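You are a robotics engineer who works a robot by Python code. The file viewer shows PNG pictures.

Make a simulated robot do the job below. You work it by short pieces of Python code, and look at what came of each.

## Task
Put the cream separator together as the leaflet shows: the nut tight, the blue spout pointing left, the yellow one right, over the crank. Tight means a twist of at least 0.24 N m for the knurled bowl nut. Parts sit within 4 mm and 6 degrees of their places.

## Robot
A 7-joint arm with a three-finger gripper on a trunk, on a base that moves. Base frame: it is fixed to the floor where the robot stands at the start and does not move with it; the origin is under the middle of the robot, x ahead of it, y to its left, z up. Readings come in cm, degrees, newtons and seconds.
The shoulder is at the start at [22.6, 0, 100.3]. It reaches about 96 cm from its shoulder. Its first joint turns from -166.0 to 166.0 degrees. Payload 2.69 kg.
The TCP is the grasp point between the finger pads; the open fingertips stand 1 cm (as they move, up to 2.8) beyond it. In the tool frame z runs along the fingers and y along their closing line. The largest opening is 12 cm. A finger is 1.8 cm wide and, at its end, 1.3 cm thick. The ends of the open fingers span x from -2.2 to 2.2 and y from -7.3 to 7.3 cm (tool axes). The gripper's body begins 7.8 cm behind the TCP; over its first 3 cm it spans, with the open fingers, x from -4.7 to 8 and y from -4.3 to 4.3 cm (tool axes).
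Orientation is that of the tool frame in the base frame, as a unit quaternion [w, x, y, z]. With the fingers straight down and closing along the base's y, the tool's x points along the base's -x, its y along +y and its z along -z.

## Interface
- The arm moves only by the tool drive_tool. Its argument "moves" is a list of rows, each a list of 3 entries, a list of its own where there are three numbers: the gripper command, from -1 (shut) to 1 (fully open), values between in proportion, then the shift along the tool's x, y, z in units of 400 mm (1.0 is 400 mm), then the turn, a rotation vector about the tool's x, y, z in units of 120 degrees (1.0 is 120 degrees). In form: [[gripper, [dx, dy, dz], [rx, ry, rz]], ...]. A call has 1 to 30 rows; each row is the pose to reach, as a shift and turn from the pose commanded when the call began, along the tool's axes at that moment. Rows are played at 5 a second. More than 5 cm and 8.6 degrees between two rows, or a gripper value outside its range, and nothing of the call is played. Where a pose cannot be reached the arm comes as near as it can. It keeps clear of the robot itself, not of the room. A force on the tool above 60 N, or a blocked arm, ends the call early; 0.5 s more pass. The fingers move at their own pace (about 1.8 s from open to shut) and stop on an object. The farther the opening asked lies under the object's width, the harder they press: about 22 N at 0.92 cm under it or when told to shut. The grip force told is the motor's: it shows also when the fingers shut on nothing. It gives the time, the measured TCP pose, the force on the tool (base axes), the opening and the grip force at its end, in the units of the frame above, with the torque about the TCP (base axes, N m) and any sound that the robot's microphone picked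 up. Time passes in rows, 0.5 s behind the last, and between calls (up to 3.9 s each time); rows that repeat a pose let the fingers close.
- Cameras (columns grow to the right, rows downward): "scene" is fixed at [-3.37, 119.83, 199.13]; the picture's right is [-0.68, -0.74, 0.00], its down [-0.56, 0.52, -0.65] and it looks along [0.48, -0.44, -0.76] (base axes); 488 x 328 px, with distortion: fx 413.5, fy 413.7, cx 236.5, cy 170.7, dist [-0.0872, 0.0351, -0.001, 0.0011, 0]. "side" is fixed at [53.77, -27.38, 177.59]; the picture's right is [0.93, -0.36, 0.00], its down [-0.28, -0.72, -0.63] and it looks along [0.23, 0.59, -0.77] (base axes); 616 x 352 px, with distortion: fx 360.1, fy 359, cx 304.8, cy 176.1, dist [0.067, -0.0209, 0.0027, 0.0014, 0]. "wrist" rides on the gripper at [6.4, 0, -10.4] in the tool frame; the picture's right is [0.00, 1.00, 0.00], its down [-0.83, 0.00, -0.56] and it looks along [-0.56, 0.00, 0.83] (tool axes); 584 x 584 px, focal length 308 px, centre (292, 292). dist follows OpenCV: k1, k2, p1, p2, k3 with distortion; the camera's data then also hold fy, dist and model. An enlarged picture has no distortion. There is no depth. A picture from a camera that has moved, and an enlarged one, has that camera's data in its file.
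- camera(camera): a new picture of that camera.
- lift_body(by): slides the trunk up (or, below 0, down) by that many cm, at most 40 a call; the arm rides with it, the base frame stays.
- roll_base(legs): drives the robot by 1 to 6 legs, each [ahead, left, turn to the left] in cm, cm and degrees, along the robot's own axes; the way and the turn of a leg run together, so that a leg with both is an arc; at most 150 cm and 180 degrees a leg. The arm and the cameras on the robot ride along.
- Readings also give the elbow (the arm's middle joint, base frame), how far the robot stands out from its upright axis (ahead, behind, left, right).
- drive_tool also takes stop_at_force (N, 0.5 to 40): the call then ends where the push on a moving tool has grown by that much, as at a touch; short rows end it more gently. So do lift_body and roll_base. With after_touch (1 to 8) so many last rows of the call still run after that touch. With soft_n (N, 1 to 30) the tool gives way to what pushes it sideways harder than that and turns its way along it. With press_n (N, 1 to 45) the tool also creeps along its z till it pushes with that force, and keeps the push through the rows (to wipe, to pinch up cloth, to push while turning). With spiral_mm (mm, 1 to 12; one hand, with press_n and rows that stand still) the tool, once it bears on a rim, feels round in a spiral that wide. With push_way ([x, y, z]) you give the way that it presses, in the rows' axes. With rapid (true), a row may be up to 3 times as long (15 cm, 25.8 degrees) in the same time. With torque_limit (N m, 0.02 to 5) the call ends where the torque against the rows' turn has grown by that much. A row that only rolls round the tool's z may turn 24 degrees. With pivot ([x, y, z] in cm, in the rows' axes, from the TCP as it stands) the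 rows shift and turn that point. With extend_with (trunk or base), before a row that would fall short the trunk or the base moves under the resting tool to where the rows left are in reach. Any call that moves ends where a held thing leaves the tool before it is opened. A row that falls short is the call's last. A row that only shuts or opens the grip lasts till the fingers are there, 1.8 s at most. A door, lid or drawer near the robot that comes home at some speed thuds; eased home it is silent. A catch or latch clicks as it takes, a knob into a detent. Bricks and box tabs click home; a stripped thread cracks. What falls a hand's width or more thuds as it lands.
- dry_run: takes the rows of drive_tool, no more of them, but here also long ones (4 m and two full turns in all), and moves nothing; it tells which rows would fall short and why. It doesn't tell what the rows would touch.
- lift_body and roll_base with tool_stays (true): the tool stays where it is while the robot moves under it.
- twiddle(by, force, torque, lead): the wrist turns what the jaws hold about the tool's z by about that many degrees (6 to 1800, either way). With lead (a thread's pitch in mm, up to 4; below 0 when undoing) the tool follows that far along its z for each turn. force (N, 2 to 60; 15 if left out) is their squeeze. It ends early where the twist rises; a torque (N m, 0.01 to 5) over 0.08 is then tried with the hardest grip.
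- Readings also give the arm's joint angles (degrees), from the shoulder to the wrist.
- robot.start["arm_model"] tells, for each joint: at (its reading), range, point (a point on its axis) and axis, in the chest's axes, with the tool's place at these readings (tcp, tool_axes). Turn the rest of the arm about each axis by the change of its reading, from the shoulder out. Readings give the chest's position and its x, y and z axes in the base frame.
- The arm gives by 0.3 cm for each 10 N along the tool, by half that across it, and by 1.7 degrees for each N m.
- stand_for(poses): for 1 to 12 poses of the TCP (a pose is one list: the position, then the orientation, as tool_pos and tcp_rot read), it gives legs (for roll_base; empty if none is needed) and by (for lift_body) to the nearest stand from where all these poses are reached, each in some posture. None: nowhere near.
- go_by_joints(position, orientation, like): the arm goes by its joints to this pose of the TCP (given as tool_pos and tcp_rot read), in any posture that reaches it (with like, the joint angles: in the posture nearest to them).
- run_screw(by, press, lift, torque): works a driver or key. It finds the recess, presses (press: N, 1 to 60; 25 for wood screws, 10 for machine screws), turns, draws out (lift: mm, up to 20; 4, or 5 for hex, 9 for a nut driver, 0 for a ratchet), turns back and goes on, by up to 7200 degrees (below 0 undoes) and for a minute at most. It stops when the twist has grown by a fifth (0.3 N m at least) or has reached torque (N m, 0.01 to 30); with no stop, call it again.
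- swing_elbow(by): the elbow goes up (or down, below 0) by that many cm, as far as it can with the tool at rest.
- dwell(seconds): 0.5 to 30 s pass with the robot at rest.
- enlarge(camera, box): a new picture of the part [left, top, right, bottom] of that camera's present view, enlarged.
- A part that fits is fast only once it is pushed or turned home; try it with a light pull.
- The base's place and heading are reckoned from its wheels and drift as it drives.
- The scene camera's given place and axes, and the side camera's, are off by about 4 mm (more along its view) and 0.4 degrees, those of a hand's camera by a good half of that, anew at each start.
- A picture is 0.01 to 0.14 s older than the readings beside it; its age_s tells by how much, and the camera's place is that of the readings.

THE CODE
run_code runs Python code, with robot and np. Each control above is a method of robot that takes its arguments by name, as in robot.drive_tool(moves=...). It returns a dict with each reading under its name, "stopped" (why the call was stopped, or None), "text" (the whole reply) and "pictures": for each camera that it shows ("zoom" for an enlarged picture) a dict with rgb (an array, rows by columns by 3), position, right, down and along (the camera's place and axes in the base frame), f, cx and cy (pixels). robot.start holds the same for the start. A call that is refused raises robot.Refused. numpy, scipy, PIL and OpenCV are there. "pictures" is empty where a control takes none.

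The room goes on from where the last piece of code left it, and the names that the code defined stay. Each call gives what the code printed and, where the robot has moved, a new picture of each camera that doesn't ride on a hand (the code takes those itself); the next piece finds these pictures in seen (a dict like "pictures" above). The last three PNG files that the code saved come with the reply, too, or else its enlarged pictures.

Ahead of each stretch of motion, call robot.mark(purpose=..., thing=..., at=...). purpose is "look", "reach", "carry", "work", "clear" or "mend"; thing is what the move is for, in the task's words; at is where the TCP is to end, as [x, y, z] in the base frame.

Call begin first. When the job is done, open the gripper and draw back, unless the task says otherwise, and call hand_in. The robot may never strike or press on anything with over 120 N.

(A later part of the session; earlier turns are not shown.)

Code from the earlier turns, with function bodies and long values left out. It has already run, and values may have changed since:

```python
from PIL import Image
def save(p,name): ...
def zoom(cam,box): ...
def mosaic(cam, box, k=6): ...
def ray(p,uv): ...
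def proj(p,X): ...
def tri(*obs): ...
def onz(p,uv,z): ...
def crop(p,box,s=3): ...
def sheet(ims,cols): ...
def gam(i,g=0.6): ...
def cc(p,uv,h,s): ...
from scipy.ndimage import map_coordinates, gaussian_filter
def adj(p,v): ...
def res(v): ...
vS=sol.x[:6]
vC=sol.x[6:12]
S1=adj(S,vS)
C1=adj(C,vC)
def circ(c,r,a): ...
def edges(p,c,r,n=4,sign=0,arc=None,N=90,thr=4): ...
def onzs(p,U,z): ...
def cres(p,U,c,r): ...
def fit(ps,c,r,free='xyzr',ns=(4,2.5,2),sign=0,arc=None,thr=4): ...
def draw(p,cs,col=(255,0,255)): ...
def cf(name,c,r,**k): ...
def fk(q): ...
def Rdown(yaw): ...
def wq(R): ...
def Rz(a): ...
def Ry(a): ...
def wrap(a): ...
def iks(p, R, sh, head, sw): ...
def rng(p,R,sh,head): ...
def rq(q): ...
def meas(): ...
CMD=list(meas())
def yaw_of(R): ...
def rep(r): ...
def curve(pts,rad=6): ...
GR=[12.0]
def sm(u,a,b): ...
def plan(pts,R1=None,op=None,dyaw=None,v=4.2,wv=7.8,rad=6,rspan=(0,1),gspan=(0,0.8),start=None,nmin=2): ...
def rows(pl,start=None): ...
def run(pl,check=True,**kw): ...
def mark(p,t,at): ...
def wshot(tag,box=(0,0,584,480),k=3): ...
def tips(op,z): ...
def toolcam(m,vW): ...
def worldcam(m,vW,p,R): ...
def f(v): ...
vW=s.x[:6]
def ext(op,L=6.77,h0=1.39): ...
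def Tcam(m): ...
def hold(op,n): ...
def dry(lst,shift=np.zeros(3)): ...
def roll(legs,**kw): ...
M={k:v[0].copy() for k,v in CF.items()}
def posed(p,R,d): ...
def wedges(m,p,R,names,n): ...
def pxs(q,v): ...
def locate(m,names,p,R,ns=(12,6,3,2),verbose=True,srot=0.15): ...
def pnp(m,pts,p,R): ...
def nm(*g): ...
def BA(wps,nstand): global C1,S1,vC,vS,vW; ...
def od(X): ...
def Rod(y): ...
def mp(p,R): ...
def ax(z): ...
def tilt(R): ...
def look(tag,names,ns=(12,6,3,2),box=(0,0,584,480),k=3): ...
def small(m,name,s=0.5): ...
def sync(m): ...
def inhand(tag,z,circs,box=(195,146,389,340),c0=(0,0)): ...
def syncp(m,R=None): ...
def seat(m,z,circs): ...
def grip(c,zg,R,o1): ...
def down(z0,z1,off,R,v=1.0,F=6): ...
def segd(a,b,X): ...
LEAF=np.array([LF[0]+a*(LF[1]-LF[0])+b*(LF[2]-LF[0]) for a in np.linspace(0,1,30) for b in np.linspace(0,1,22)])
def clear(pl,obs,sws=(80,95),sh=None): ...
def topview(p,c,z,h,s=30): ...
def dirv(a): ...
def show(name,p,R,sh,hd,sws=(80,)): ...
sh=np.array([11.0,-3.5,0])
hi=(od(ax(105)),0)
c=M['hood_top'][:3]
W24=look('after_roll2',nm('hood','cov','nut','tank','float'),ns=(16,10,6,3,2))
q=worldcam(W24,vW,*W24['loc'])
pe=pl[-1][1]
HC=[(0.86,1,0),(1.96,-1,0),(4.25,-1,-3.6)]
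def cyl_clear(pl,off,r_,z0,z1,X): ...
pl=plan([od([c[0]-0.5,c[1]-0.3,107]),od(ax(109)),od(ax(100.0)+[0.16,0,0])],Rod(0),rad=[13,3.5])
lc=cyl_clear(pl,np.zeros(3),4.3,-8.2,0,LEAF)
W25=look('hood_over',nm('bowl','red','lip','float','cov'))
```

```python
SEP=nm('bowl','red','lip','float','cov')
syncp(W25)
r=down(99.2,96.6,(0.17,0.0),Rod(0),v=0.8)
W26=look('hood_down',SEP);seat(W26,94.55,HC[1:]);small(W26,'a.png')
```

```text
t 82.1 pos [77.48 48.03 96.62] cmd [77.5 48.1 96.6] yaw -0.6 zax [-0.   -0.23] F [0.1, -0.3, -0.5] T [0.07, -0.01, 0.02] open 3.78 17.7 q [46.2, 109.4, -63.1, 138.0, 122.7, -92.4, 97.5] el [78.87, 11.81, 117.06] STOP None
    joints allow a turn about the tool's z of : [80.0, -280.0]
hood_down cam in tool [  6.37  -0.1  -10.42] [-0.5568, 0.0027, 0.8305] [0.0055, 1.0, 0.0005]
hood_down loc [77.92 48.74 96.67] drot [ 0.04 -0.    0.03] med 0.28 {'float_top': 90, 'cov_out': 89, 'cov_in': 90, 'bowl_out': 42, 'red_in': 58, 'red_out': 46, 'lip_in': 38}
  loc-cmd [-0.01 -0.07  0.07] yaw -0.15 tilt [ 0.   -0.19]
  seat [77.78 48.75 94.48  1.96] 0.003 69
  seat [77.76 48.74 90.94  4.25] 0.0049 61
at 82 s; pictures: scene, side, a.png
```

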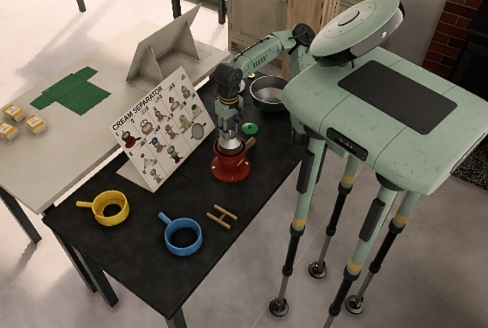

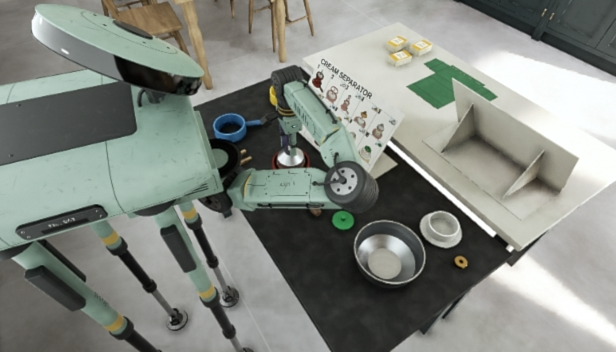

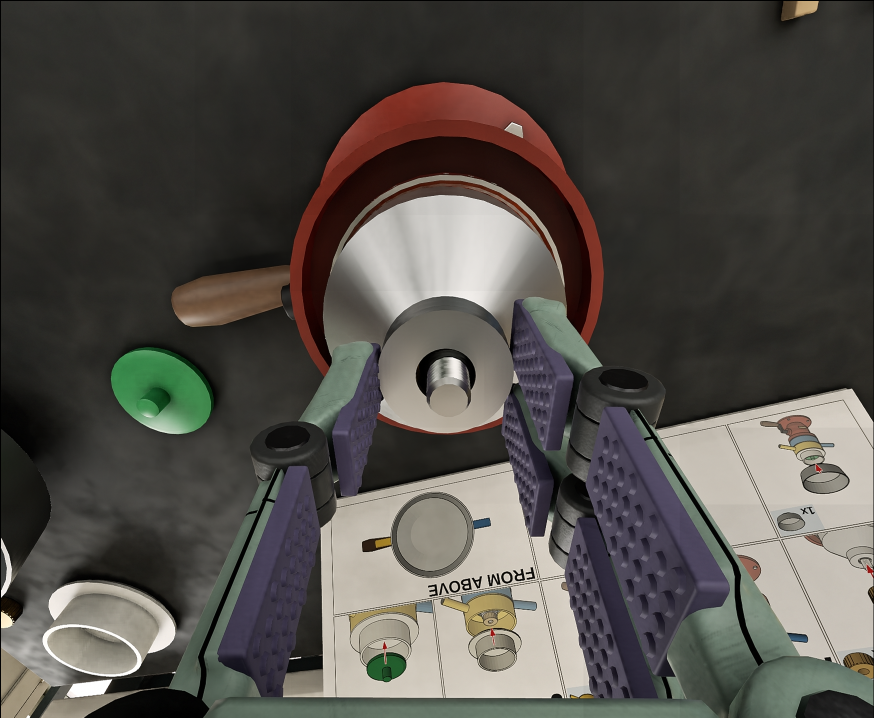

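```python
syncp(W26)
mark('clear','bowl hood',od(ax(102)))
r=run(hold(5.2,2))
W27=look('hood_set',SEP);seat(W27,94.5,HC[1:])
c=M['nut_top'][:3]
mark('reach','knurled bowl nut',od([c[0],c[1],79.25]))
pl=plan([od(ax(104.5)+[0.15,0,0]),od([c[0],c[1],97]),od([c[0],c[1],81.2])],Rod(120),op=5.2,rad=[5,11],rspan=(0.08,0.88));clear(pl,ax(96)[None]);print(len(pl));r=run(pl)
W28=look('nut_hover',nm('nut','cov','tank'));small(W28,'a.png')
```

```text
t 83.1 pos [77.48 48.02 96.59] cmd [77.49 48.03 96.67] yaw -0.6 zax [-0.   -0.11] F [0.3, -0.2, -0.8] T [0.01, 0.0, 0.02] open 5.27 0.1 q [46.3, 109.3, -63.1, 138.1, 122.6, -92.4, 97.5] el [79.03, 12.18, 116.75] STOP None
    mean force : [-0.24, -0.03, 0.22]
    joints allow a turn about the tool's z of : [80.0, -280.0]
hood_set cam in tool [  6.37  -0.07 -10.42] [-0.5569, 0.0016, 0.8305] [0.0055, 1.0, 0.0017]
hood_set loc [77.93 48.73 96.63] drot [-0.   -0.01  0.04] med 0.25 {'float_top': 90, 'cov_out': 90, 'cov_in': 90, 'bowl_out': 40, 'red_in': 53, 'red_out': 44, 'lip_in': 37}
  loc-cmd [ 0.   -0.01 -0.03] yaw -0.14 tilt [ 0.01 -0.12]
  seat [77.78 48.74 94.48  1.96] 0.0028 55
  seat [77.76 48.74 90.93  4.25] 0.0038 66
 sw 80 axis dist: arm-sep 25.0 arm-leaf 33.3 hand-leaf 21.6 end q [  53.   95.  -99.   49.  100.  -87. -124.] [ 78.   8. 106.]
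 sw 95 axis dist: arm-sep 24.0 arm-leaf 33.3 hand-leaf 21.6 end q [  53.   89.  -85.   49.   86.  -93. -124.] [ 78.   8. 103.]
22
t 88.0 pos [113.47   1.06  81.17] cmd [113.54   1.24  81.2 ] yaw 119.5 zax [ 0.2  -0.12] F [-0.1, 1.1, 0.0] T [0.02, 0.0, -0.02] open 5.27 0.0 q [53.2, 89.7, -86.5, 49.3, 87.4, -92.3, -123.6] el [77.8, 7.21, 103.3] STOP None
    joints allow a turn about the tool's z of : [290.0, -40.0]
nut_hover cam in tool [  6.5   -0.17 -10.57] [-0.5549, 0.004, 0.8319] [0.0033, 1.0, -0.0025]
nut_hover loc [114.33   2.14  81.33] drot [-0.06  0.04  0.02] med 0.41 {'nut_hole': 90, 'nut_top': 84, 'cov_out': 67, 'cov_in': 68}
  loc-cmd [ 0.03 -0.05  0.13] yaw 119.9 tilt [ 0.16 -0.17]
at 88 s; pictures: scene, side, a.png
```

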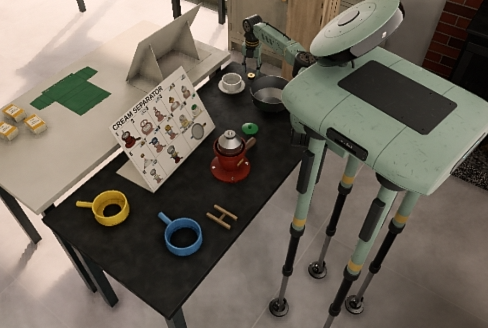

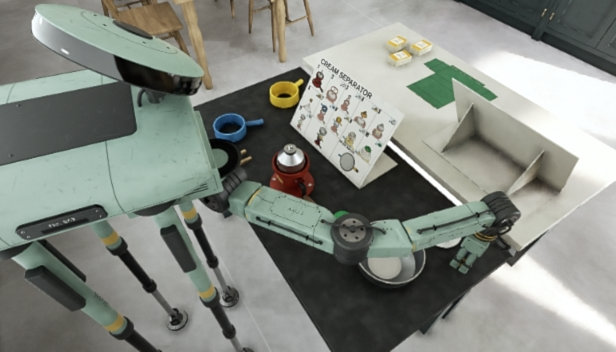

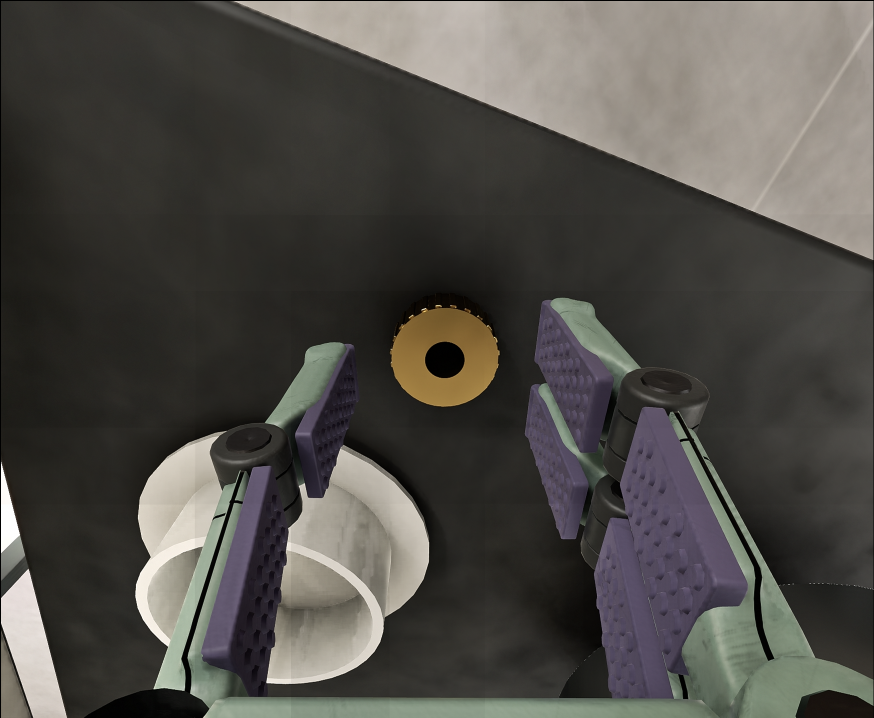

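```python
NC=[(0.625,1,0),(1.71,-1,0)]
syncp(W28)
r=grip(c,79.28,Rod(120),2.5)
ih=inhand('nut_grip',-1.73,NC)
assert 3.1<r['opening']<3.7 and r['finger_force']>6
mark('carry','knurled bowl nut',od(ax(99)))
off=Rz(225)@np.r_[ih[1][:2],0]
pl=plan([od([c[0]-0.5,c[1]+0.3,99]),od(ax(105.5)),od(ax(99.9)-off)],Rod(225),rad=[11,3.5],rspan=(0.08,0.92));r=run(pl)
W29=look('nut_over',nm('bowl','red','lip','blue'));small(W29,'b.png')
ih=inhand('nut_ih',-1.73,NC)
```

```text
t 90.5 pos [113.33   1.05  79.32] cmd [113.54   1.24  79.28] yaw 119.5 zax [ 0.2  -0.12] F [-0.7, 0.2, -0.2] T [-0.01, -0.03, 0.04] open 3.32 17.1 q [53.5, 88.4, -88.0, 49.6, 87.4, -90.3, -123.5] el [77.76, 7.01, 102.72] STOP None
    mean force : [-0.11, -0.01, 0.17]
    joints allow a turn about the tool's z of : [290.0, -40.0]
nut_grip cam in tool [  6.52  -0.21 -10.46] [-0.5552, 0.0024, 0.8317] [0.0023, 1.0, -0.0014]
  inhand [-0.1   0.03 -1.64  0.62] 0.0001 90
  inhand [ 0.01  0.03 -1.83  1.71] 0.0025 89
t 95.4 pos [77.26 48.14 99.59] cmd [77.31 48.13 99.9 ] yaw -135.6 zax [-0.27 -0.24] F [0.3, 0.1, -2.4] T [0.0, -0.03, -0.01] open 3.32 17.0 q [46.8, 112.2, -59.2, 135.1, 127.5, -94.1, -128.9] el [77.88, 12.36, 118.56] STOP None
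    joints allow a turn about the tool's z of : [310.0, -50.0]
nut_over cam in tool [  6.35  -0.03 -10.45] [-0.5569, 0.0044, 0.8305] [0.0068, 1.0, -0.0008]
nut_over loc [77.71 48.83 99.65] drot [ 0.01 -0.03  0.  ] med 0.2 {'bowl_out': 44, 'red_in': 59, 'red_out': 35, 'lip_in': 40}
  loc-cmd [-0.04 -0.01 -0.25] yaw -135.2 tilt [-0.24 -0.23]
nut_ih cam in tool [  6.35  -0.03 -10.45] [-0.5569, 0.0044, 0.8305] [0.0068, 1.0, -0.0008]
  inhand [-0.11  0.03 -1.61  0.62] 0.001 74
  inhand [ 0.01  0.03 -1.83  1.71] 0.0021 90
at 95 s; pictures: scene, side, b.png, a.png
```

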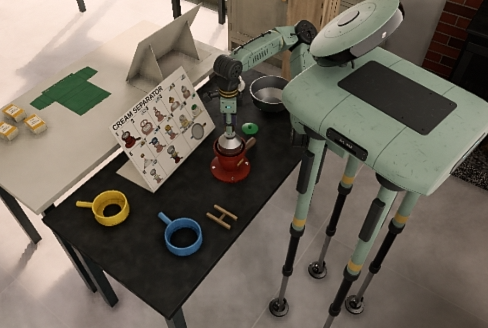

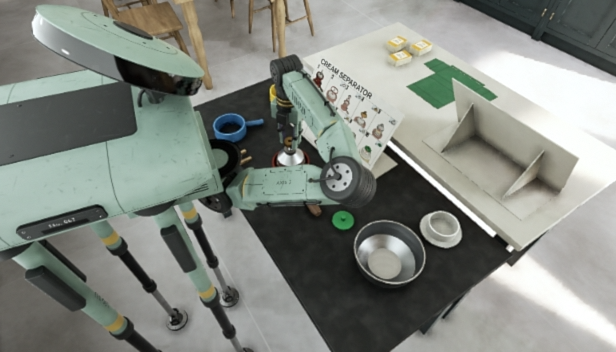

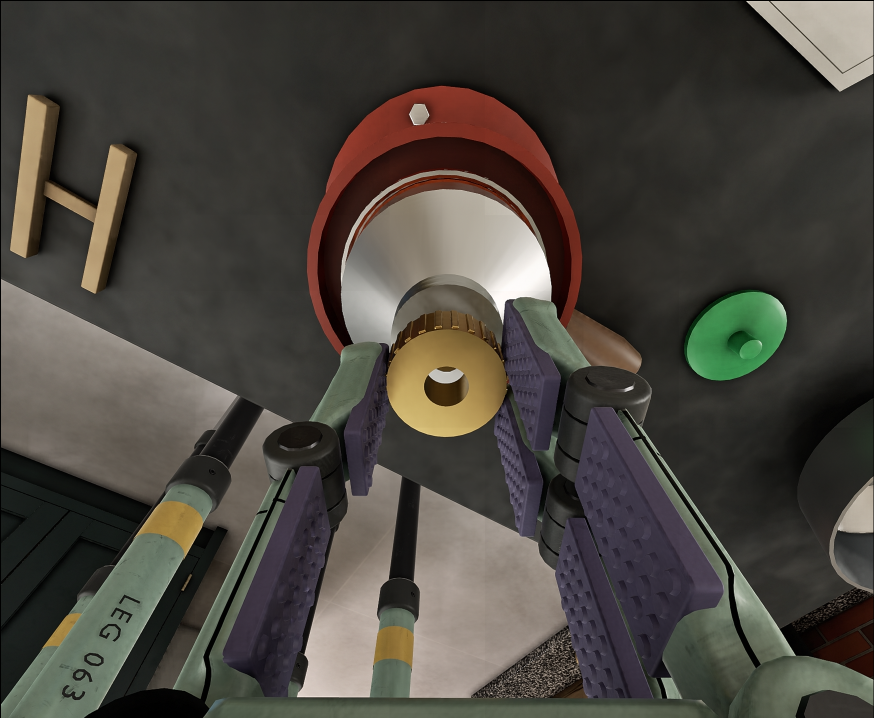

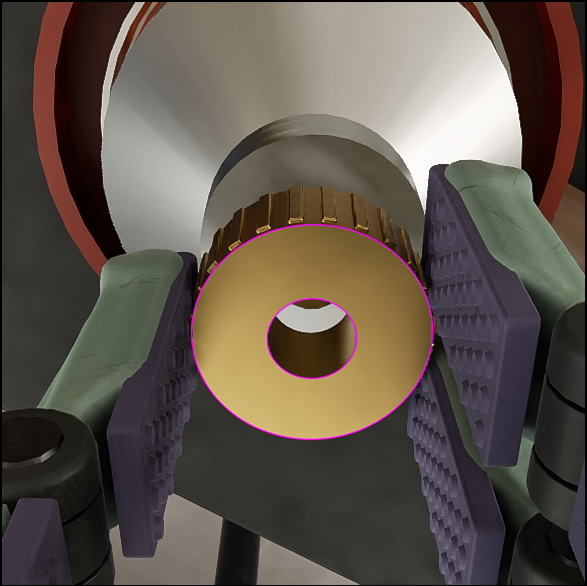

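```python
syncp(W29)
r=run(plan([od(ax(99.35)+[-0.03,0.01,0]),od(ax(98.0)+[-0.03,0.01,0])],Rod(225),v=0.15,rad=0.1),stop_at_force=4);CMD[1]=Rod(225)
SEP2=nm('bowl','red','lip','float')
W30=look('nut_touch',SEP2);small(W30,'b.png')
ih=inhand('nut_ih',-1.78,NC)
```

```text
t 98.2 pos [77.16 48.19 98.43] cmd [77.16 48.19 98.43] yaw -135.6 zax [-0.23 -0.34] F [-0.2, -0.7, -0.2] T [-0.04, -0.02, -0.01] open 3.3 17.2 q [44.8, 108.4, -59.9, 136.2, 124.7, -96.0, -126.4] el [79.53, 12.67, 116.34] STOP stopped in row 12: the force on the tool changed by as much as was asked; the commanded pose now lies on the row's line, as far along as the tool got
    joints allow a turn about the tool's z of : [310.0, -50.0]
    stopped in row 12 : the force on the tool changed by as much as was asked; the commanded pose now lies on the row's line, as far along as the tool got
nut_touch cam in tool [  6.41   0.15 -10.38] [-0.5556, 0.0032, 0.8314] [0.0065, 1.0, 0.0004]
nut_touch loc [77.75 48.85 98.47] drot [ 0.04 -0.04  0.11] med 0.21 {'float_top': 90, 'bowl_out': 42, 'red_in': 59, 'red_out': 39, 'lip_in': 39}
  loc-cmd [ 0.15 -0.05  0.04] yaw -135.09 tilt [-0.19 -0.3 ]
nut_ih cam in tool [  6.41   0.15 -10.38] [-0.5556, 0.0032, 0.8314] [0.0065, 1.0, 0.0004]
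  inhand [-0.08  0.03 -1.66  0.62] 0.0006 66
  inhand [ 0.04  0.03 -1.88  1.71] 0.0033 86
at 98 s; pictures: scene, side, b.png, a.png
```

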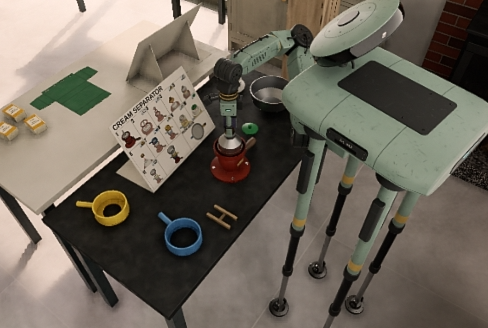

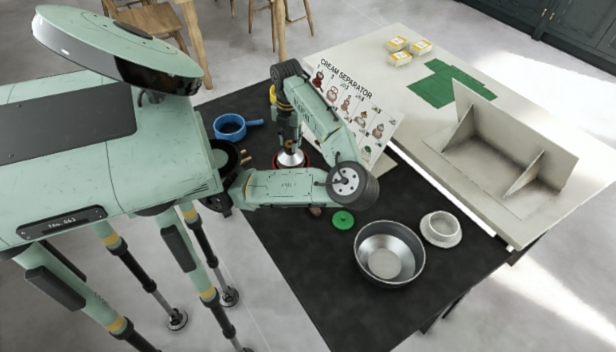

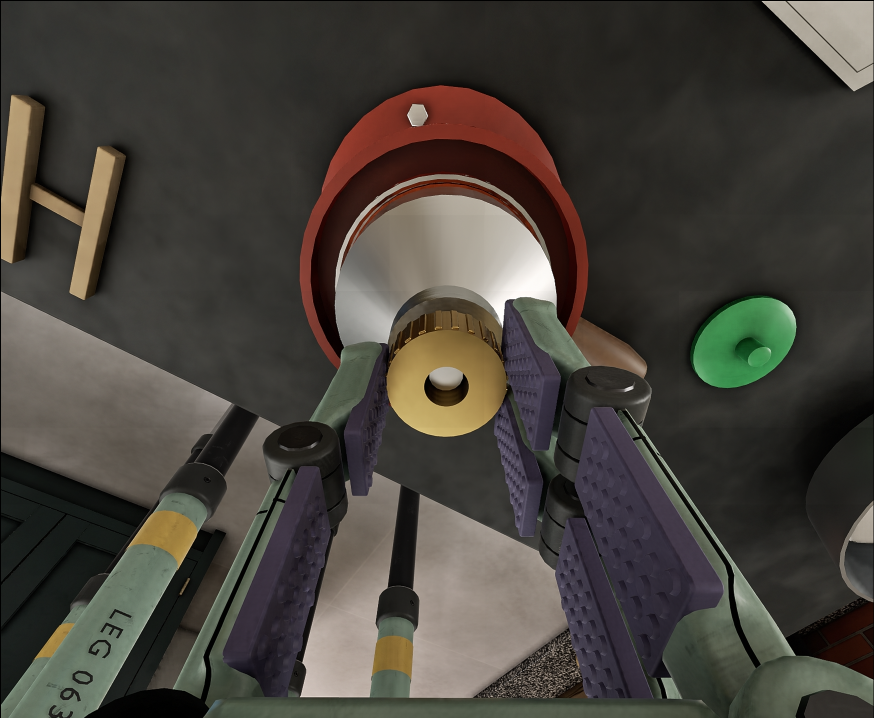

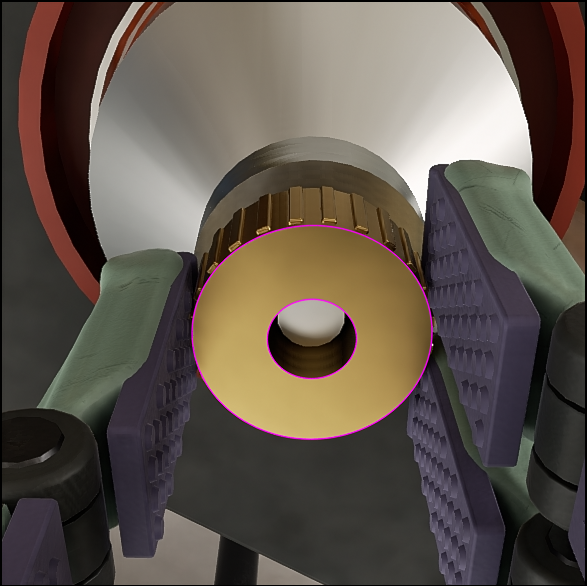

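```python
syncp(W30)
mark('work','knurled bowl nut',od(ax(97.9)))
angs=np.cumsum([8,14]+[20]*12+[12,6])
m=[[GR[0]/6-1,[0,0,0],[0,0,float(a/120)]] for a in angs]
print(robot.dry_run(moves=m)['text'])
r=robot.drive_tool(moves=m,press_n=4,torque_limit=0.2);rep(r);print(r['text'])
CMD[0]=meas()[0];CMD[1]=Rod(225-280) if not r['stopped'] else meas()[1]
W31=look('nut_turn1',SEP2);small(W31,'b.png')
ih=inhand('nut_ih',-1.78,NC)
```

```text
every row is in reach
t 102.0 pos [77.28 48.16 98.25] cmd [77.31 48.14 98.47] yaw -56.1 zax [-0.06 -0.36] F [1.8, -2.1, 2.4] T [-0.05, -0.05, 0.08] open 3.3 17.2 q [54.8, 125.0, -63.1, 136.5, 132.2, -81.1, 142.6] el [72.38, 12.4, 125.26] STOP None
    joints allow a turn about the tool's z of : [30.0, -330.0]
time: 102.0
tool_pos: [77.28, 48.16, 98.25]
tcp_rot: [0.001, 0.47, 0.883, -0.003]
wrist_force: [1.8, -2.1, 2.4]
ft_torque: [-0.05, -0.05, 0.08]
opening: 3.3
finger_force: 17.2
joint angles: [54.8, 125.0, -63.1, 136.5, 132.2, -81.1, 142.6]
elbow: [72.38, 12.4, 125.26]
joints allow a turn about the tool's z of: [30.0, -330.0]
trunk travel left (down, up): [-61.0, 0.3]
robot x, y, heading: [31.33, 34.53, -0.2]
stands out: [51.3, 30.6, 30.6, 30.6]
chest position: [43.5, 34.19, 103.3]
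chest axes: [[1.0, -0.0034, 0.0], [0.0034, 1.0, 0.0002], [0.0, -0.0002, 1.0]]
nut_turn1 cam in tool [  6.13  -0.04 -10.61] [-0.5562, 0.0051, 0.831] [0.0065, 1.0, -0.0017]
nut_turn1 loc [77.73 48.83 98.32] drot [ 0.06 -0.07  0.16] med 0.22 {'float_top': 90, 'bowl_out': 42, 'red_in': 60, 'red_out': 34, 'lip_in': 35}
  loc-cmd [ 0.01 -0.04  0.07] yaw -55.5 tilt [ 0.01 -0.29]
nut_ih cam in tool [  6.13  -0.04 -10.61] [-0.5562, 0.0051, 0.831] [0.0065, 1.0, -0.0017]
  inhand [-0.07  0.03 -1.63  0.62] 0.001 63
  inhand [ 0.04  0.03 -1.85  1.71] 0.0046 83
at 102 s; pictures: scene, side, b.png, a.png
```

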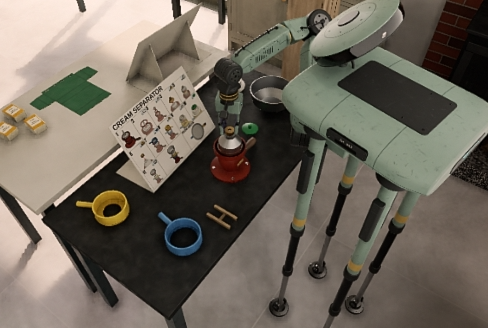

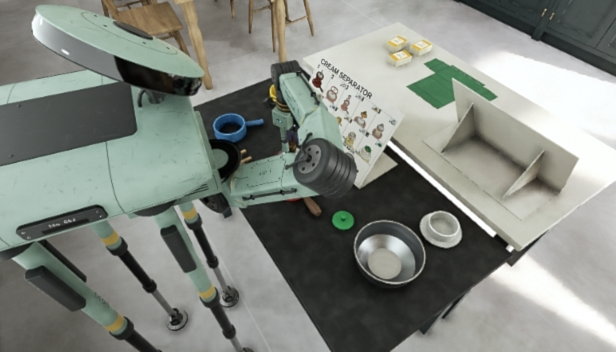

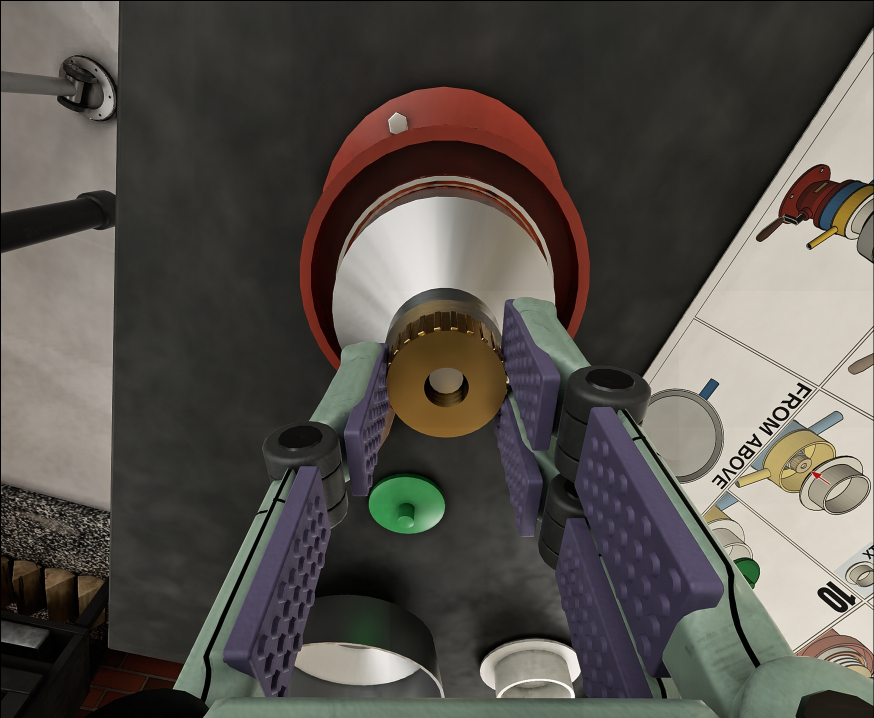

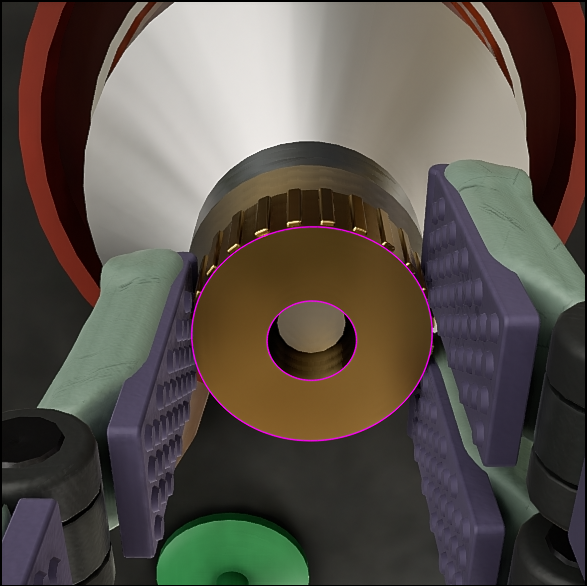

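```python
def back(total=280,op=4.4):
    a=np.array([8,16]+[22]*int(round((total-48)/22))+[16,8],float);a=np.cumsum(a*total/a.sum())
    m=[[op/6-1,[0,0,0],[0,0,0]]]+[[op/6-1,[0,0,0],[0,0,float(-x/120)]] for x in a]+[[-1,[0,0,0],[0,0,float(-total/120)]]]
    m[-1][0]=2.3/6-1
    r=robot.drive_tool(moves=m);GR[0]=2.3;rep(r);return r
def stroke(total=280,lim=0.18,step=20):
    a=np.array([0.4,0.7]+[1]*int(round(total/step-2))+[0.6,0.3],float);a=np.cumsum(a*total/a.sum())
    r=robot.drive_tool(moves=[[GR[0]/6-1,[0,0,0],[0,0,float(x/120)]] for x in a],press_n=3,torque_limit=lim);rep(r);CMD[0],CMD[1]=meas();return r
r=back();assert not r['stopped']
r=stroke()
W32=look('nut_turn2',SEP2);small(W32,'b.png')
ih=inhand('nut_ih',-1.78,NC)
```

```text
t 107.0 pos [77.19 48.17 98.17] cmd [77.28 48.16 98.25] yaw -135.5 zax [ 0.19 -0.17] F [1.5, -0.1, 0.7] T [-0.03, -0.02, 0.05] open 3.32 19.3 q [41.6, 103.2, -58.6, 136.7, 122.2, -100.7, -122.9] el [81.53, 13.23, 113.29] STOP None
    joints allow a turn about the tool's z of : [310.0, -50.0]
t 110.6 pos [77.17 48.15 98.  ] cmd [77.28 48.16 98.25] yaw -55.4 zax [-0.16 -0.3 ] F [0.9, -4.8, 3.5] T [-0.13, -0.09, -0.01] open 3.26 19.9 q [54.6, 125.0, -63.6, 136.7, 132.0, -80.7, 142.1] el [72.7, 12.48, 125.21] STOP None
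    joints allow a turn about the tool's z of : [30.0, -330.0]
nut_turn2 cam in tool [  6.2   -0.03 -10.32] [-0.5568, 0.0025, 0.8307] [0.0041, 1.0, -0.0003]
nut_turn2 loc [77.7  48.83 98.  ] drot [-0.07 -0.12  0.42] med 0.24 {'float_top': 90, 'bowl_out': 42, 'red_in': 59, 'red_out': 40, 'lip_in': 36}
  loc-cmd [ 0.09 -0.03 -0.  ] yaw -54.63 tilt [-0.04 -0.37]
nut_ih cam in tool [  6.2   -0.03 -10.32] [-0.5568, 0.0025, 0.8307] [0.0041, 1.0, -0.0003]
  inhand [-0.05  0.04 -1.45  0.62] 0.0006 70
  inhand [ 0.06  0.05 -1.66  1.71] 0.004 87
at 111 s; pictures: scene, side, b.png, a.png
```

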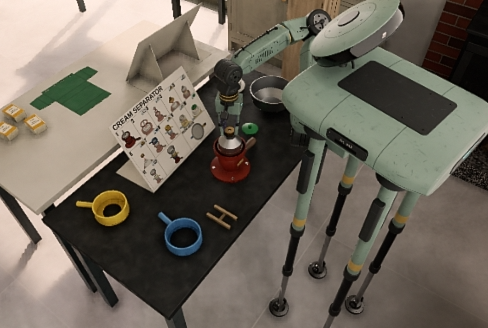

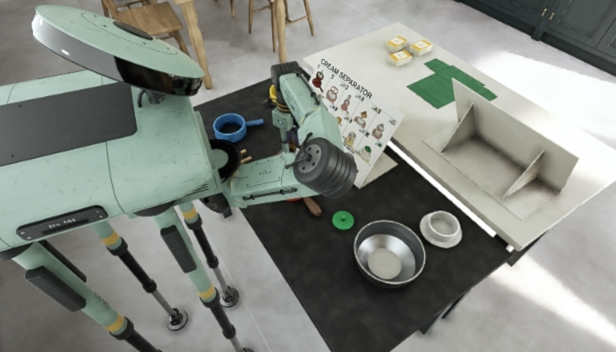

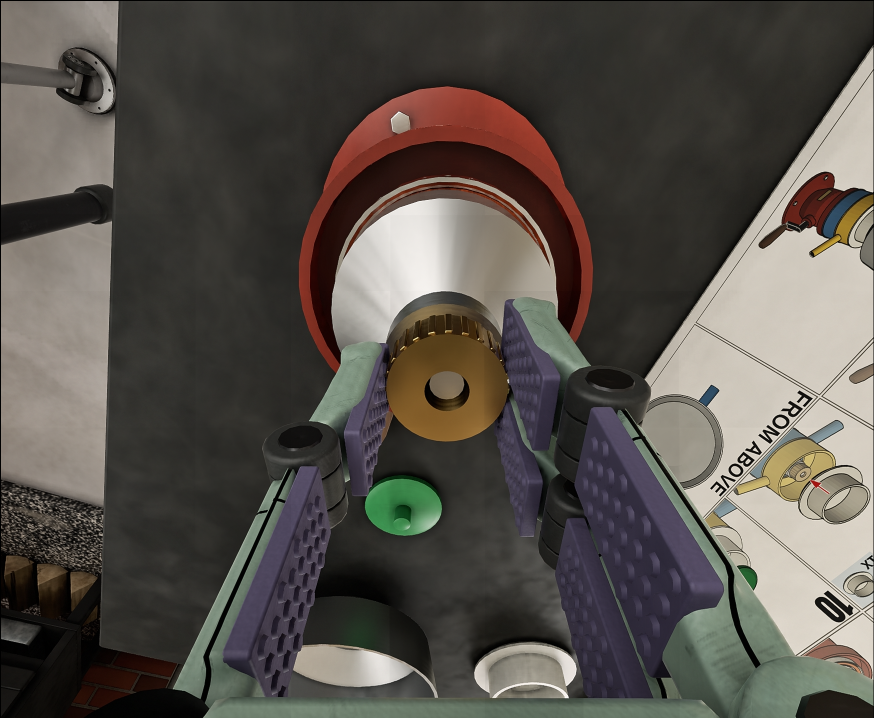

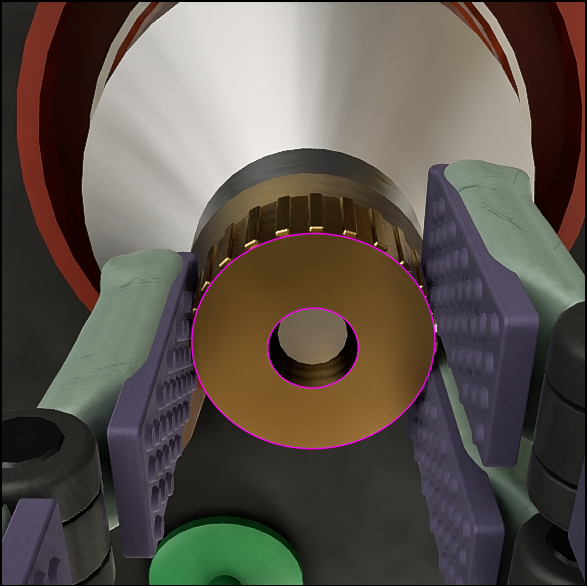

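```python
def back(total=280,op=4.4,shift=(0,0,0.25)):
    a=np.array([8,16]+[22]*int(round((total-48)/22))+[16,8],float);a=np.cumsum(a*total/a.sum());s=meas()[1].inv().apply(shift)/40
    m=[[op/6-1,[0,0,0],[0,0,0]]]+[[op/6-1,[float(v) for v in s*x/total],[0,0,float(-x/120)]] for x in a]+[[2.3/6-1,[float(v) for v in s],[0,0,float(-total/120)]]]
    r=robot.drive_tool(moves=m);GR[0]=2.3;rep(r);return r
r=back(shift=(0.02,-0.04,0.33));assert not r['stopped']
r=stroke()
W33=look('nut_turn3',SEP2)
ih=inhand('nut_ih',-1.78,NC)
```

```text
t 115.5 pos [77.2  48.18 98.13] cmd [77.17 48.15 98.  ] yaw -135.5 zax [ 0.19 -0.17] F [0.7, -1.8, 0.4] T [-0.04, -0.03, 0.0] open 3.26 19.2 q [42.1, 103.7, -58.6, 136.7, 122.5, -100.2, -123.3] el [80.94, 13.43, 113.43] STOP None
    joints allow a turn about the tool's z of : [310.0, -50.0]
t 119.2 pos [77.24 48.04 97.97] cmd [77.17 48.15 98.  ] yaw -55.9 zax [ 0.2  -0.36] F [2.2, -2.3, 0.9] T [-0.11, -0.08, 0.0] open 3.26 19.4 q [54.8, 125.0, -63.3, 136.8, 131.9, -80.8, 142.6] el [72.38, 12.84, 125.31] STOP None
    joints allow a turn about the tool's z of : [30.0, -330.0]
nut_turn3 cam in tool [  6.35   0.06 -10.49] [-0.5547, 0.0032, 0.832] [0.0061, 1.0, 0.0002]
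nut_turn3 loc [77.73 48.8  98.08] drot [0.05 0.02 0.13] med 0.22 {'float_top': 90, 'bowl_out': 45, 'red_in': 59, 'red_out': 37, 'lip_in': 38}
  loc-cmd [0.06 0.06 0.11] yaw -55.43 tilt [ 0.18 -0.31]
nut_ih cam in tool [  6.35   0.06 -10.49] [-0.5547, 0.0032, 0.832] [0.0061, 1.0, 0.0002]
  inhand [-0.1   0.02 -1.67  0.62] 0.0002 79
  inhand [ 0.02  0.02 -1.89  1.71] 0.0041 82
at 119 s; pictures: scene, side, a.png
```

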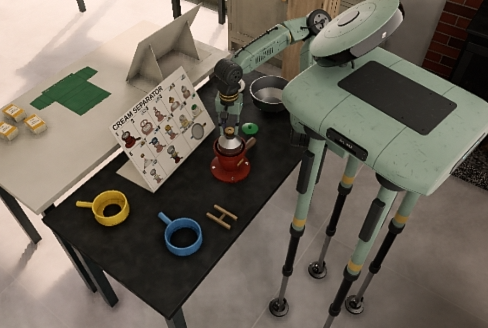

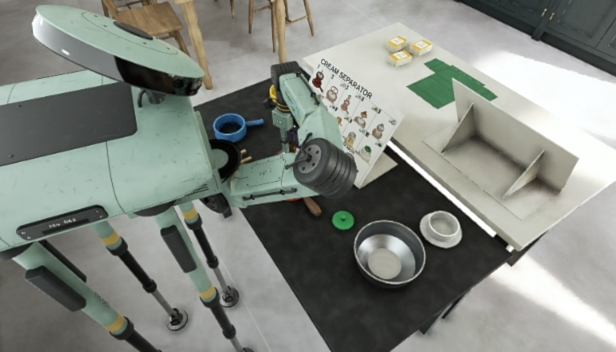

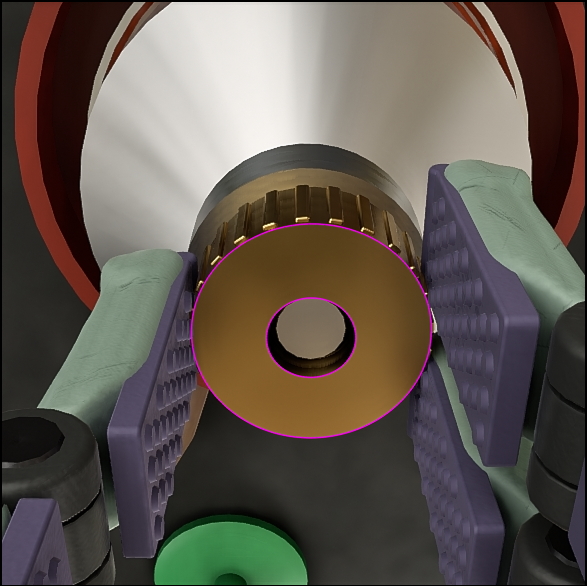

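```python
total=200;a=np.array([8,16]+[22]*7+[16,8],float);a=np.cumsum(a*total/a.sum());s=meas()[1].inv().apply([0.03,-0.03,0.1])/40
m=[[4.3/6-1,[0,0,0],[0,0,0]]]+[[4.3/6-1,[float(v) for v in s*x/total],[0,0,float(-x/120)]] for x in a]
r=robot.drive_tool(moves=m);rep(r)
r=robot.twiddle(by=720,force=14,torque=0.34,lead=1.75);rep(r);print(r['text'])
CMD[0],CMD[1]=meas();GR[0]=r['opening']
W34=look('nut_tight',SEP2);small(W34,'b.png')
ih=inhand('nut_ih',-1.78,NC)
```

```text
t 122.3 pos [77.26 48.2  98.16] cmd [77.24 48.04 97.97] yaw 144.7 zax [-0.07 -0.22] F [-0.7, 0.3, -0.4] T [0.01, 0.01, -0.01] open 4.25 0.0 q [41.8, 103.2, -58.7, 136.7, 122.2, -100.6, -43.3] el [81.06, 13.37, 113.48] STOP None
    joints allow a turn about the tool's z of : [230.0, -130.0]
t 144.5 pos [77.23 48.07 98.05] cmd [77.24 48.04 97.97] yaw 165.7 zax [ 0.75 -0.44] F [-0.6, 0.6, 1.0] T [0.01, -0.02, 0.01] open 5.04 0.0 q [33.2, 90.8, -53.8, 137.0, 118.1, -113.8, -56.1] el [85.13, 16.63, 106.04] STOP it turns too hard, or the strokes slip, at about 0.32 N m
    mean force : [0.13, 0.19, 0.2]
    fingers rolled : 262.0
    strokes : 5
time: 144.5
tool_pos: [77.23, 48.07, 98.05]
tcp_rot: [0.003, 0.992, -0.124, 0.007]
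wrist_force: [-0.6, 0.6, 1.0]
mean force: [0.13, 0.19, 0.2]
ft_torque: [0.01, -0.02, 0.01]
opening: 5.04
finger_force: 0.0
joint angles: [33.2, 90.8, -53.8, 137.0, 118.1, -113.8, -56.1]
elbow: [85.13, 16.63, 106.04]
trunk travel left (down, up): [-61.1, 0.3]
robot x, y, heading: [31.33, 34.53, -0.2]
stands out: [61.4, 30.6, 30.6, 30.6]
chest position: [43.5, 34.2, 103.33]
chest axes: [[1.0, -0.0034, 0.0], [0.0034, 1.0, 0.0], [0.0, 0.0, 1.0]]
fingers rolled: 262.0
strokes: 5
stopped: it turns too hard, or the strokes slip, at about 0.32 N m
nut_tight cam in tool [  6.55  -0.13 -10.48] [-0.554, 0.0032, 0.8325] [0.0038, 1.0001, -0.0014]
nut_tight loc [77.82 48.8  98.11] drot [-0.02  0.   -0.  ] med 0.2 {'bowl_out': 43, 'red_in': 59, 'red_out': 43, 'lip_in': 38}
  loc-cmd [0.15 0.02 0.06] yaw 166.14 tilt [ 0.76 -0.45]
nut_ih cam in tool [  6.55  -0.13 -10.48] [-0.554, 0.0032, 0.8325] [0.0038, 1.0001, -0.0014]
  inhand [-0.02 -0.01 -1.81  0.62] 0.0001 90
  inhand [ 0.08 -0.   -1.99  1.71] 0.0044 85
at 145 s; pictures: scene, side, b.png, a.png
```

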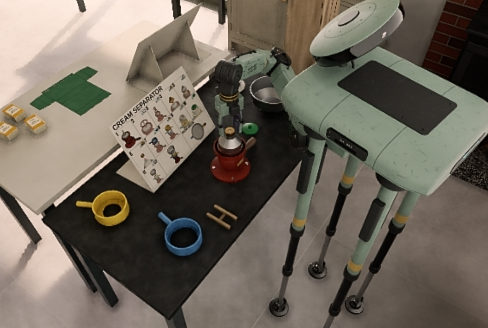

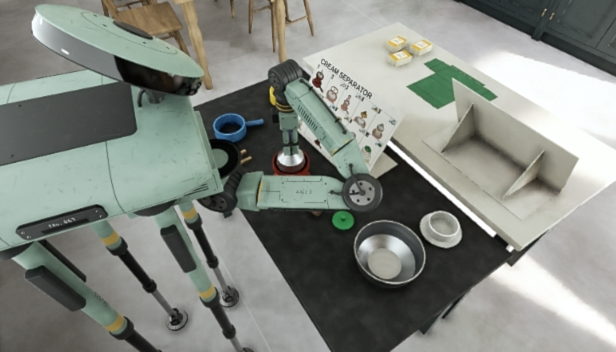

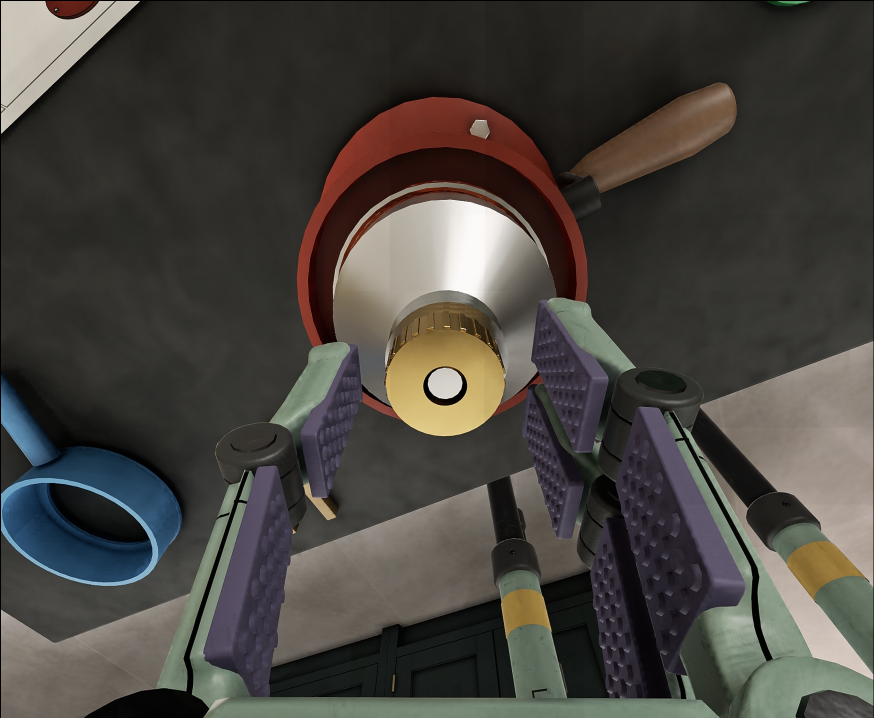

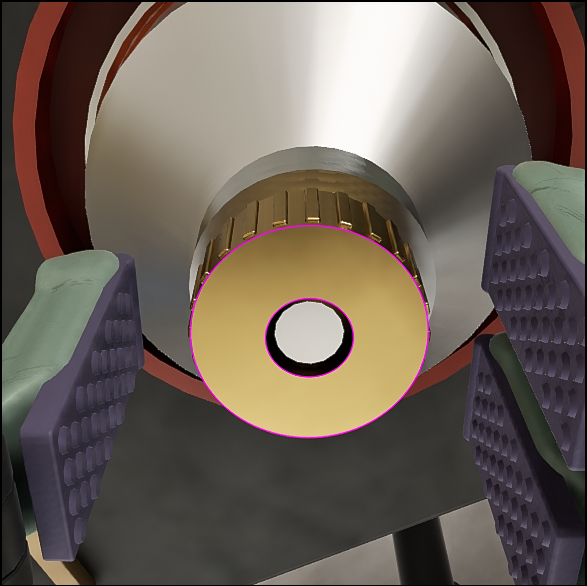

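```python
def fz(cam,X,k=6):
    base={'side':robot.start['pictures']['side'],'scene':robot.start['pictures']['scene']}[cam];W,H={'side':(616,352),'scene':(488,328)}[cam]
    u=proj(base,X);w_,h_=W/k,H/k;x=int(np.clip(u[0]-w_/2,0,W-w_-1));y=int(np.clip(u[1]-h_/2,0,H-h_-1))
    return adj(zoom(cam,[x,y,int(np.ceil(x+w_)),int(np.ceil(y+h_))]),vS if cam=='side' else vC)
R=Rod(166.1);CMD[0]=od(W34['loc'][0]);CMD[1]=R
p=od(ax(98.0)+[-0.02,0,0])
r=run([(5.0,p,R),(0,p,R),(0,p,R)])
m=[[-1,[0,0,0],[0,0,float(x/120)]] for x in np.arange(1,13)*1.0]
r=robot.drive_tool(moves=m,torque_limit=0.33);rep(r);print(r['text']);CMD[0],CMD[1]=meas()
ih=inhand('nut_ih',-1.85,NC)
a=fz('side',ax(94));b=fz('scene',ax(94))
Image.fromarray(sheet([cc(a,proj(a,ax(93)),110,3)['rgb'],cc(b,proj(b,ax(93)),110,3)['rgb']],2)).save('b.png')
```

```text
t 145.8 pos [77.44 48.07 98.03] cmd [77.31 48.11 98.  ] yaw 165.7 zax [ 0.74 -0.55] F [0.1, -0.1, 0.9] T [-0.04, 0.01, 0.03] open 3.28 22.0 q [34.4, 92.5, -54.8, 137.1, 118.3, -111.9, -57.1] el [84.67, 15.97, 106.9] STOP None
    mean force : [-0.25, 0.05, 0.53]
    joints allow a turn about the tool's z of : [250.0, -110.0]
t 150.8 pos [77.16 48.15 97.88] cmd [77.31 48.11 98.  ] yaw 154.0 zax [ 1.09 -0.37] F [-0.5, 0.7, 0.5] T [0.05, -0.01, 0.16] open 3.28 22.0 q [42.1, 104.4, -59.0, 137.4, 121.8, -99.6, -52.5] el [81.11, 13.17, 114.0] STOP None
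    joints allow a turn about the tool's z of : [230.0, -130.0]
time: 150.8
tool_pos: [77.16, 48.15, 97.88]
tcp_rot: [0.001, 0.974, -0.225, 0.01]
wrist_force: [-0.5, 0.7, 0.5]
ft_torque: [0.05, -0.01, 0.16]
opening: 3.28
finger_force: 22.0
joint angles: [42.1, 104.4, -59.0, 137.4, 121.8, -99.6, -52.5]
elbow: [81.11, 13.17, 114.0]
joints allow a turn about the tool's z of: [230.0, -130.0]
trunk travel left (down, up): [-61.1, 0.3]
robot x, y, heading: [31.32, 34.53, -0.2]
stands out: [57.5, 30.6, 30.6, 30.6]
chest position: [43.49, 34.21, 103.29]
chest axes: [[1.0, -0.0033, 0.0], [0.0033, 1.0, 0.0], [0.0, 0.0, 1.0]]
nut_ih cam in tool [  6.56  -0.08 -10.44] [-0.5562, 0.0062, 0.8311] [0.004, 1.0, -0.0047]
  inhand [-0.15  0.01 -1.66  0.62] 0.0034 90
  inhand [-0.04  0.02 -1.85  1.71] 0.0064 82
at 151 s; pictures: scene, side, a.png, b.png
```

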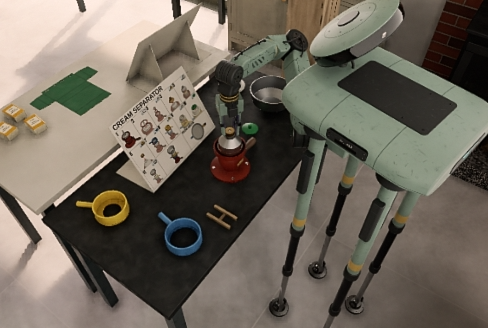

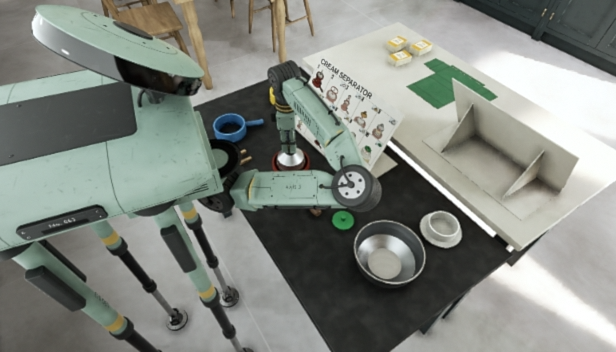

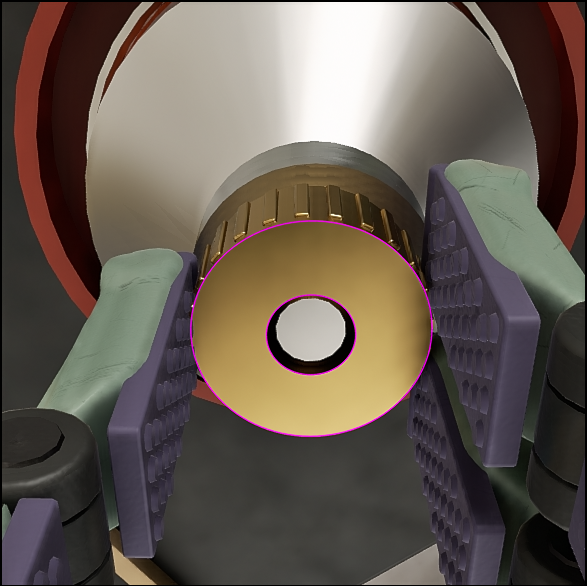

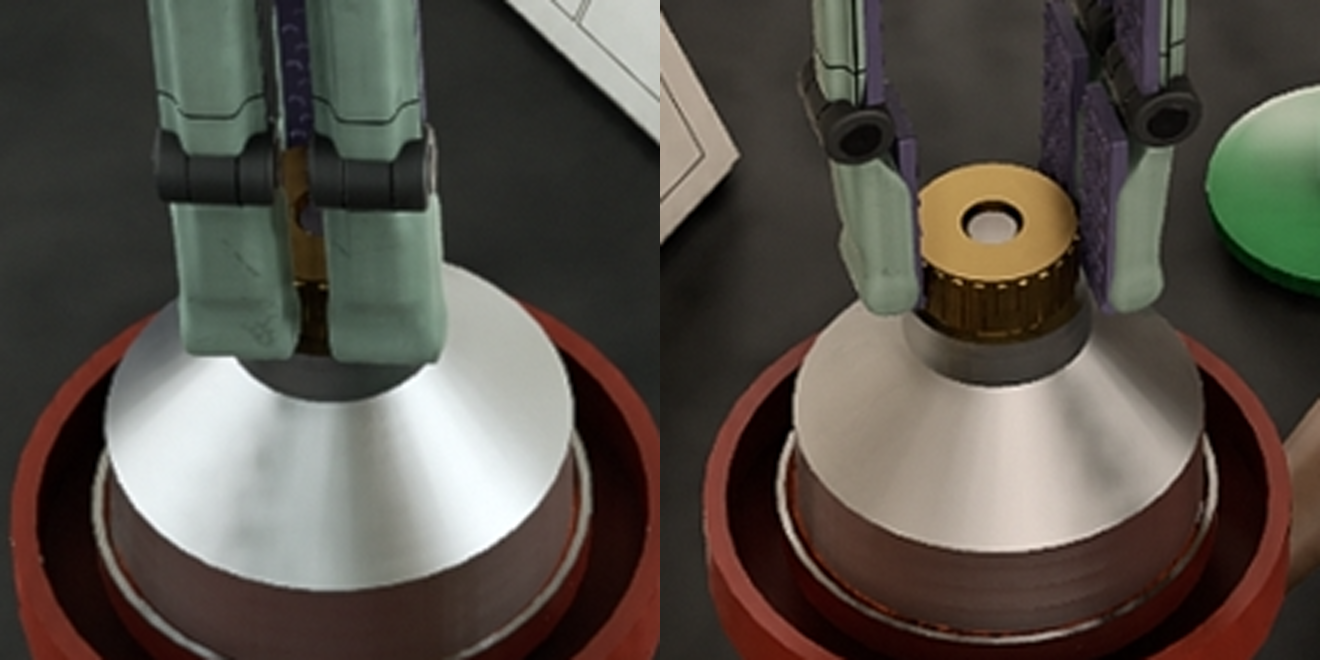

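```python
def ribs(tag='rib'):
    m=wshot(tag,(243,195,341,293),k=6);q=Tcam(m);v=fit([q],np.array([0,0,-1.85]),0.633,free='xyz',ns=(24,12,6,3),sign=1)[0]
    a=np.radians(np.linspace(135,225,721));u=proj(q,circ(v[:3]-[0,0,0.12],1.755,a));I=map_coordinates(m['rgb'].astype(float).mean(2),[u[:,1],u[:,0]],order=1)
    I-=gaussian_filter(I,60);ph=np.angle((I*np.hanning(len(I))*np.exp(24j*(a-np.pi))).sum())/24;print('  rib phase',np.degrees(ph).round(1),'abs',((np.degrees(ph)+yaw_of(meas()[1]))%15).round(1),v);save(m,'a.png')
ribs()
m=[[-1,[0,0,0],[0,0,float(x/120)]] for x in np.arange(1,13)*2.0]
r=robot.drive_tool(moves=m,torque_limit=0.30);rep(r);print(r['text']);CMD[0],CMD[1]=meas()
ribs()
```

```text
rib cam in tool [  6.56  -0.08 -10.44] [-0.5562, 0.0062, 0.8311] [0.004, 1.0, -0.0047]
  rib phase 5.1 abs 9.1 [-0.09  0.02 -1.76  0.63]
t 153.5 pos [77.29 48.   97.97] cmd [77.16 48.15 97.88] yaw 129.9 zax [ 0.89 -0.8 ] F [-1.7, -1.8, 0.3] T [-0.02, 0.01, 0.16] open 3.28 21.8 q [45.0, 109.4, -60.8, 137.2, 123.7, -95.0, -31.8] el [79.13, 12.65, 116.8] STOP None
    joints allow a turn about the tool's z of : [210.0, -150.0]
time: 153.5
tool_pos: [77.29, 48.0, 97.97]
tcp_rot: [0.003, 0.906, -0.423, 0.01]
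wrist_force: [-1.7, -1.8, 0.3]
ft_torque: [-0.02, 0.01, 0.16]
opening: 3.28
finger_force: 21.8
joint angles: [45.0, 109.4, -60.8, 137.2, 123.7, -95.0, -31.8]
elbow: [79.13, 12.65, 116.8]
joints allow a turn about the tool's z of: [210.0, -150.0]
trunk travel left (down, up): [-61.1, 0.3]
robot x, y, heading: [31.32, 34.52, -0.2]
stands out: [55.8, 30.6, 30.6, 30.6]
chest position: [43.46, 34.25, 103.34]
chest axes: [[1.0, -0.0034, 0.0], [0.0034, 1.0, 0.0001], [0.0, -0.0001, 1.0]]
rib cam in tool [  6.41  -0.09 -10.5 ] [-0.5566, 0.0035, 0.8309] [0.0053, 0.9999, -0.0006]
  rib phase -1.1 abs 8.8 [ 0.02  0.01 -1.76  0.63]
at 154 s; pictures: scene, side, a.png
```

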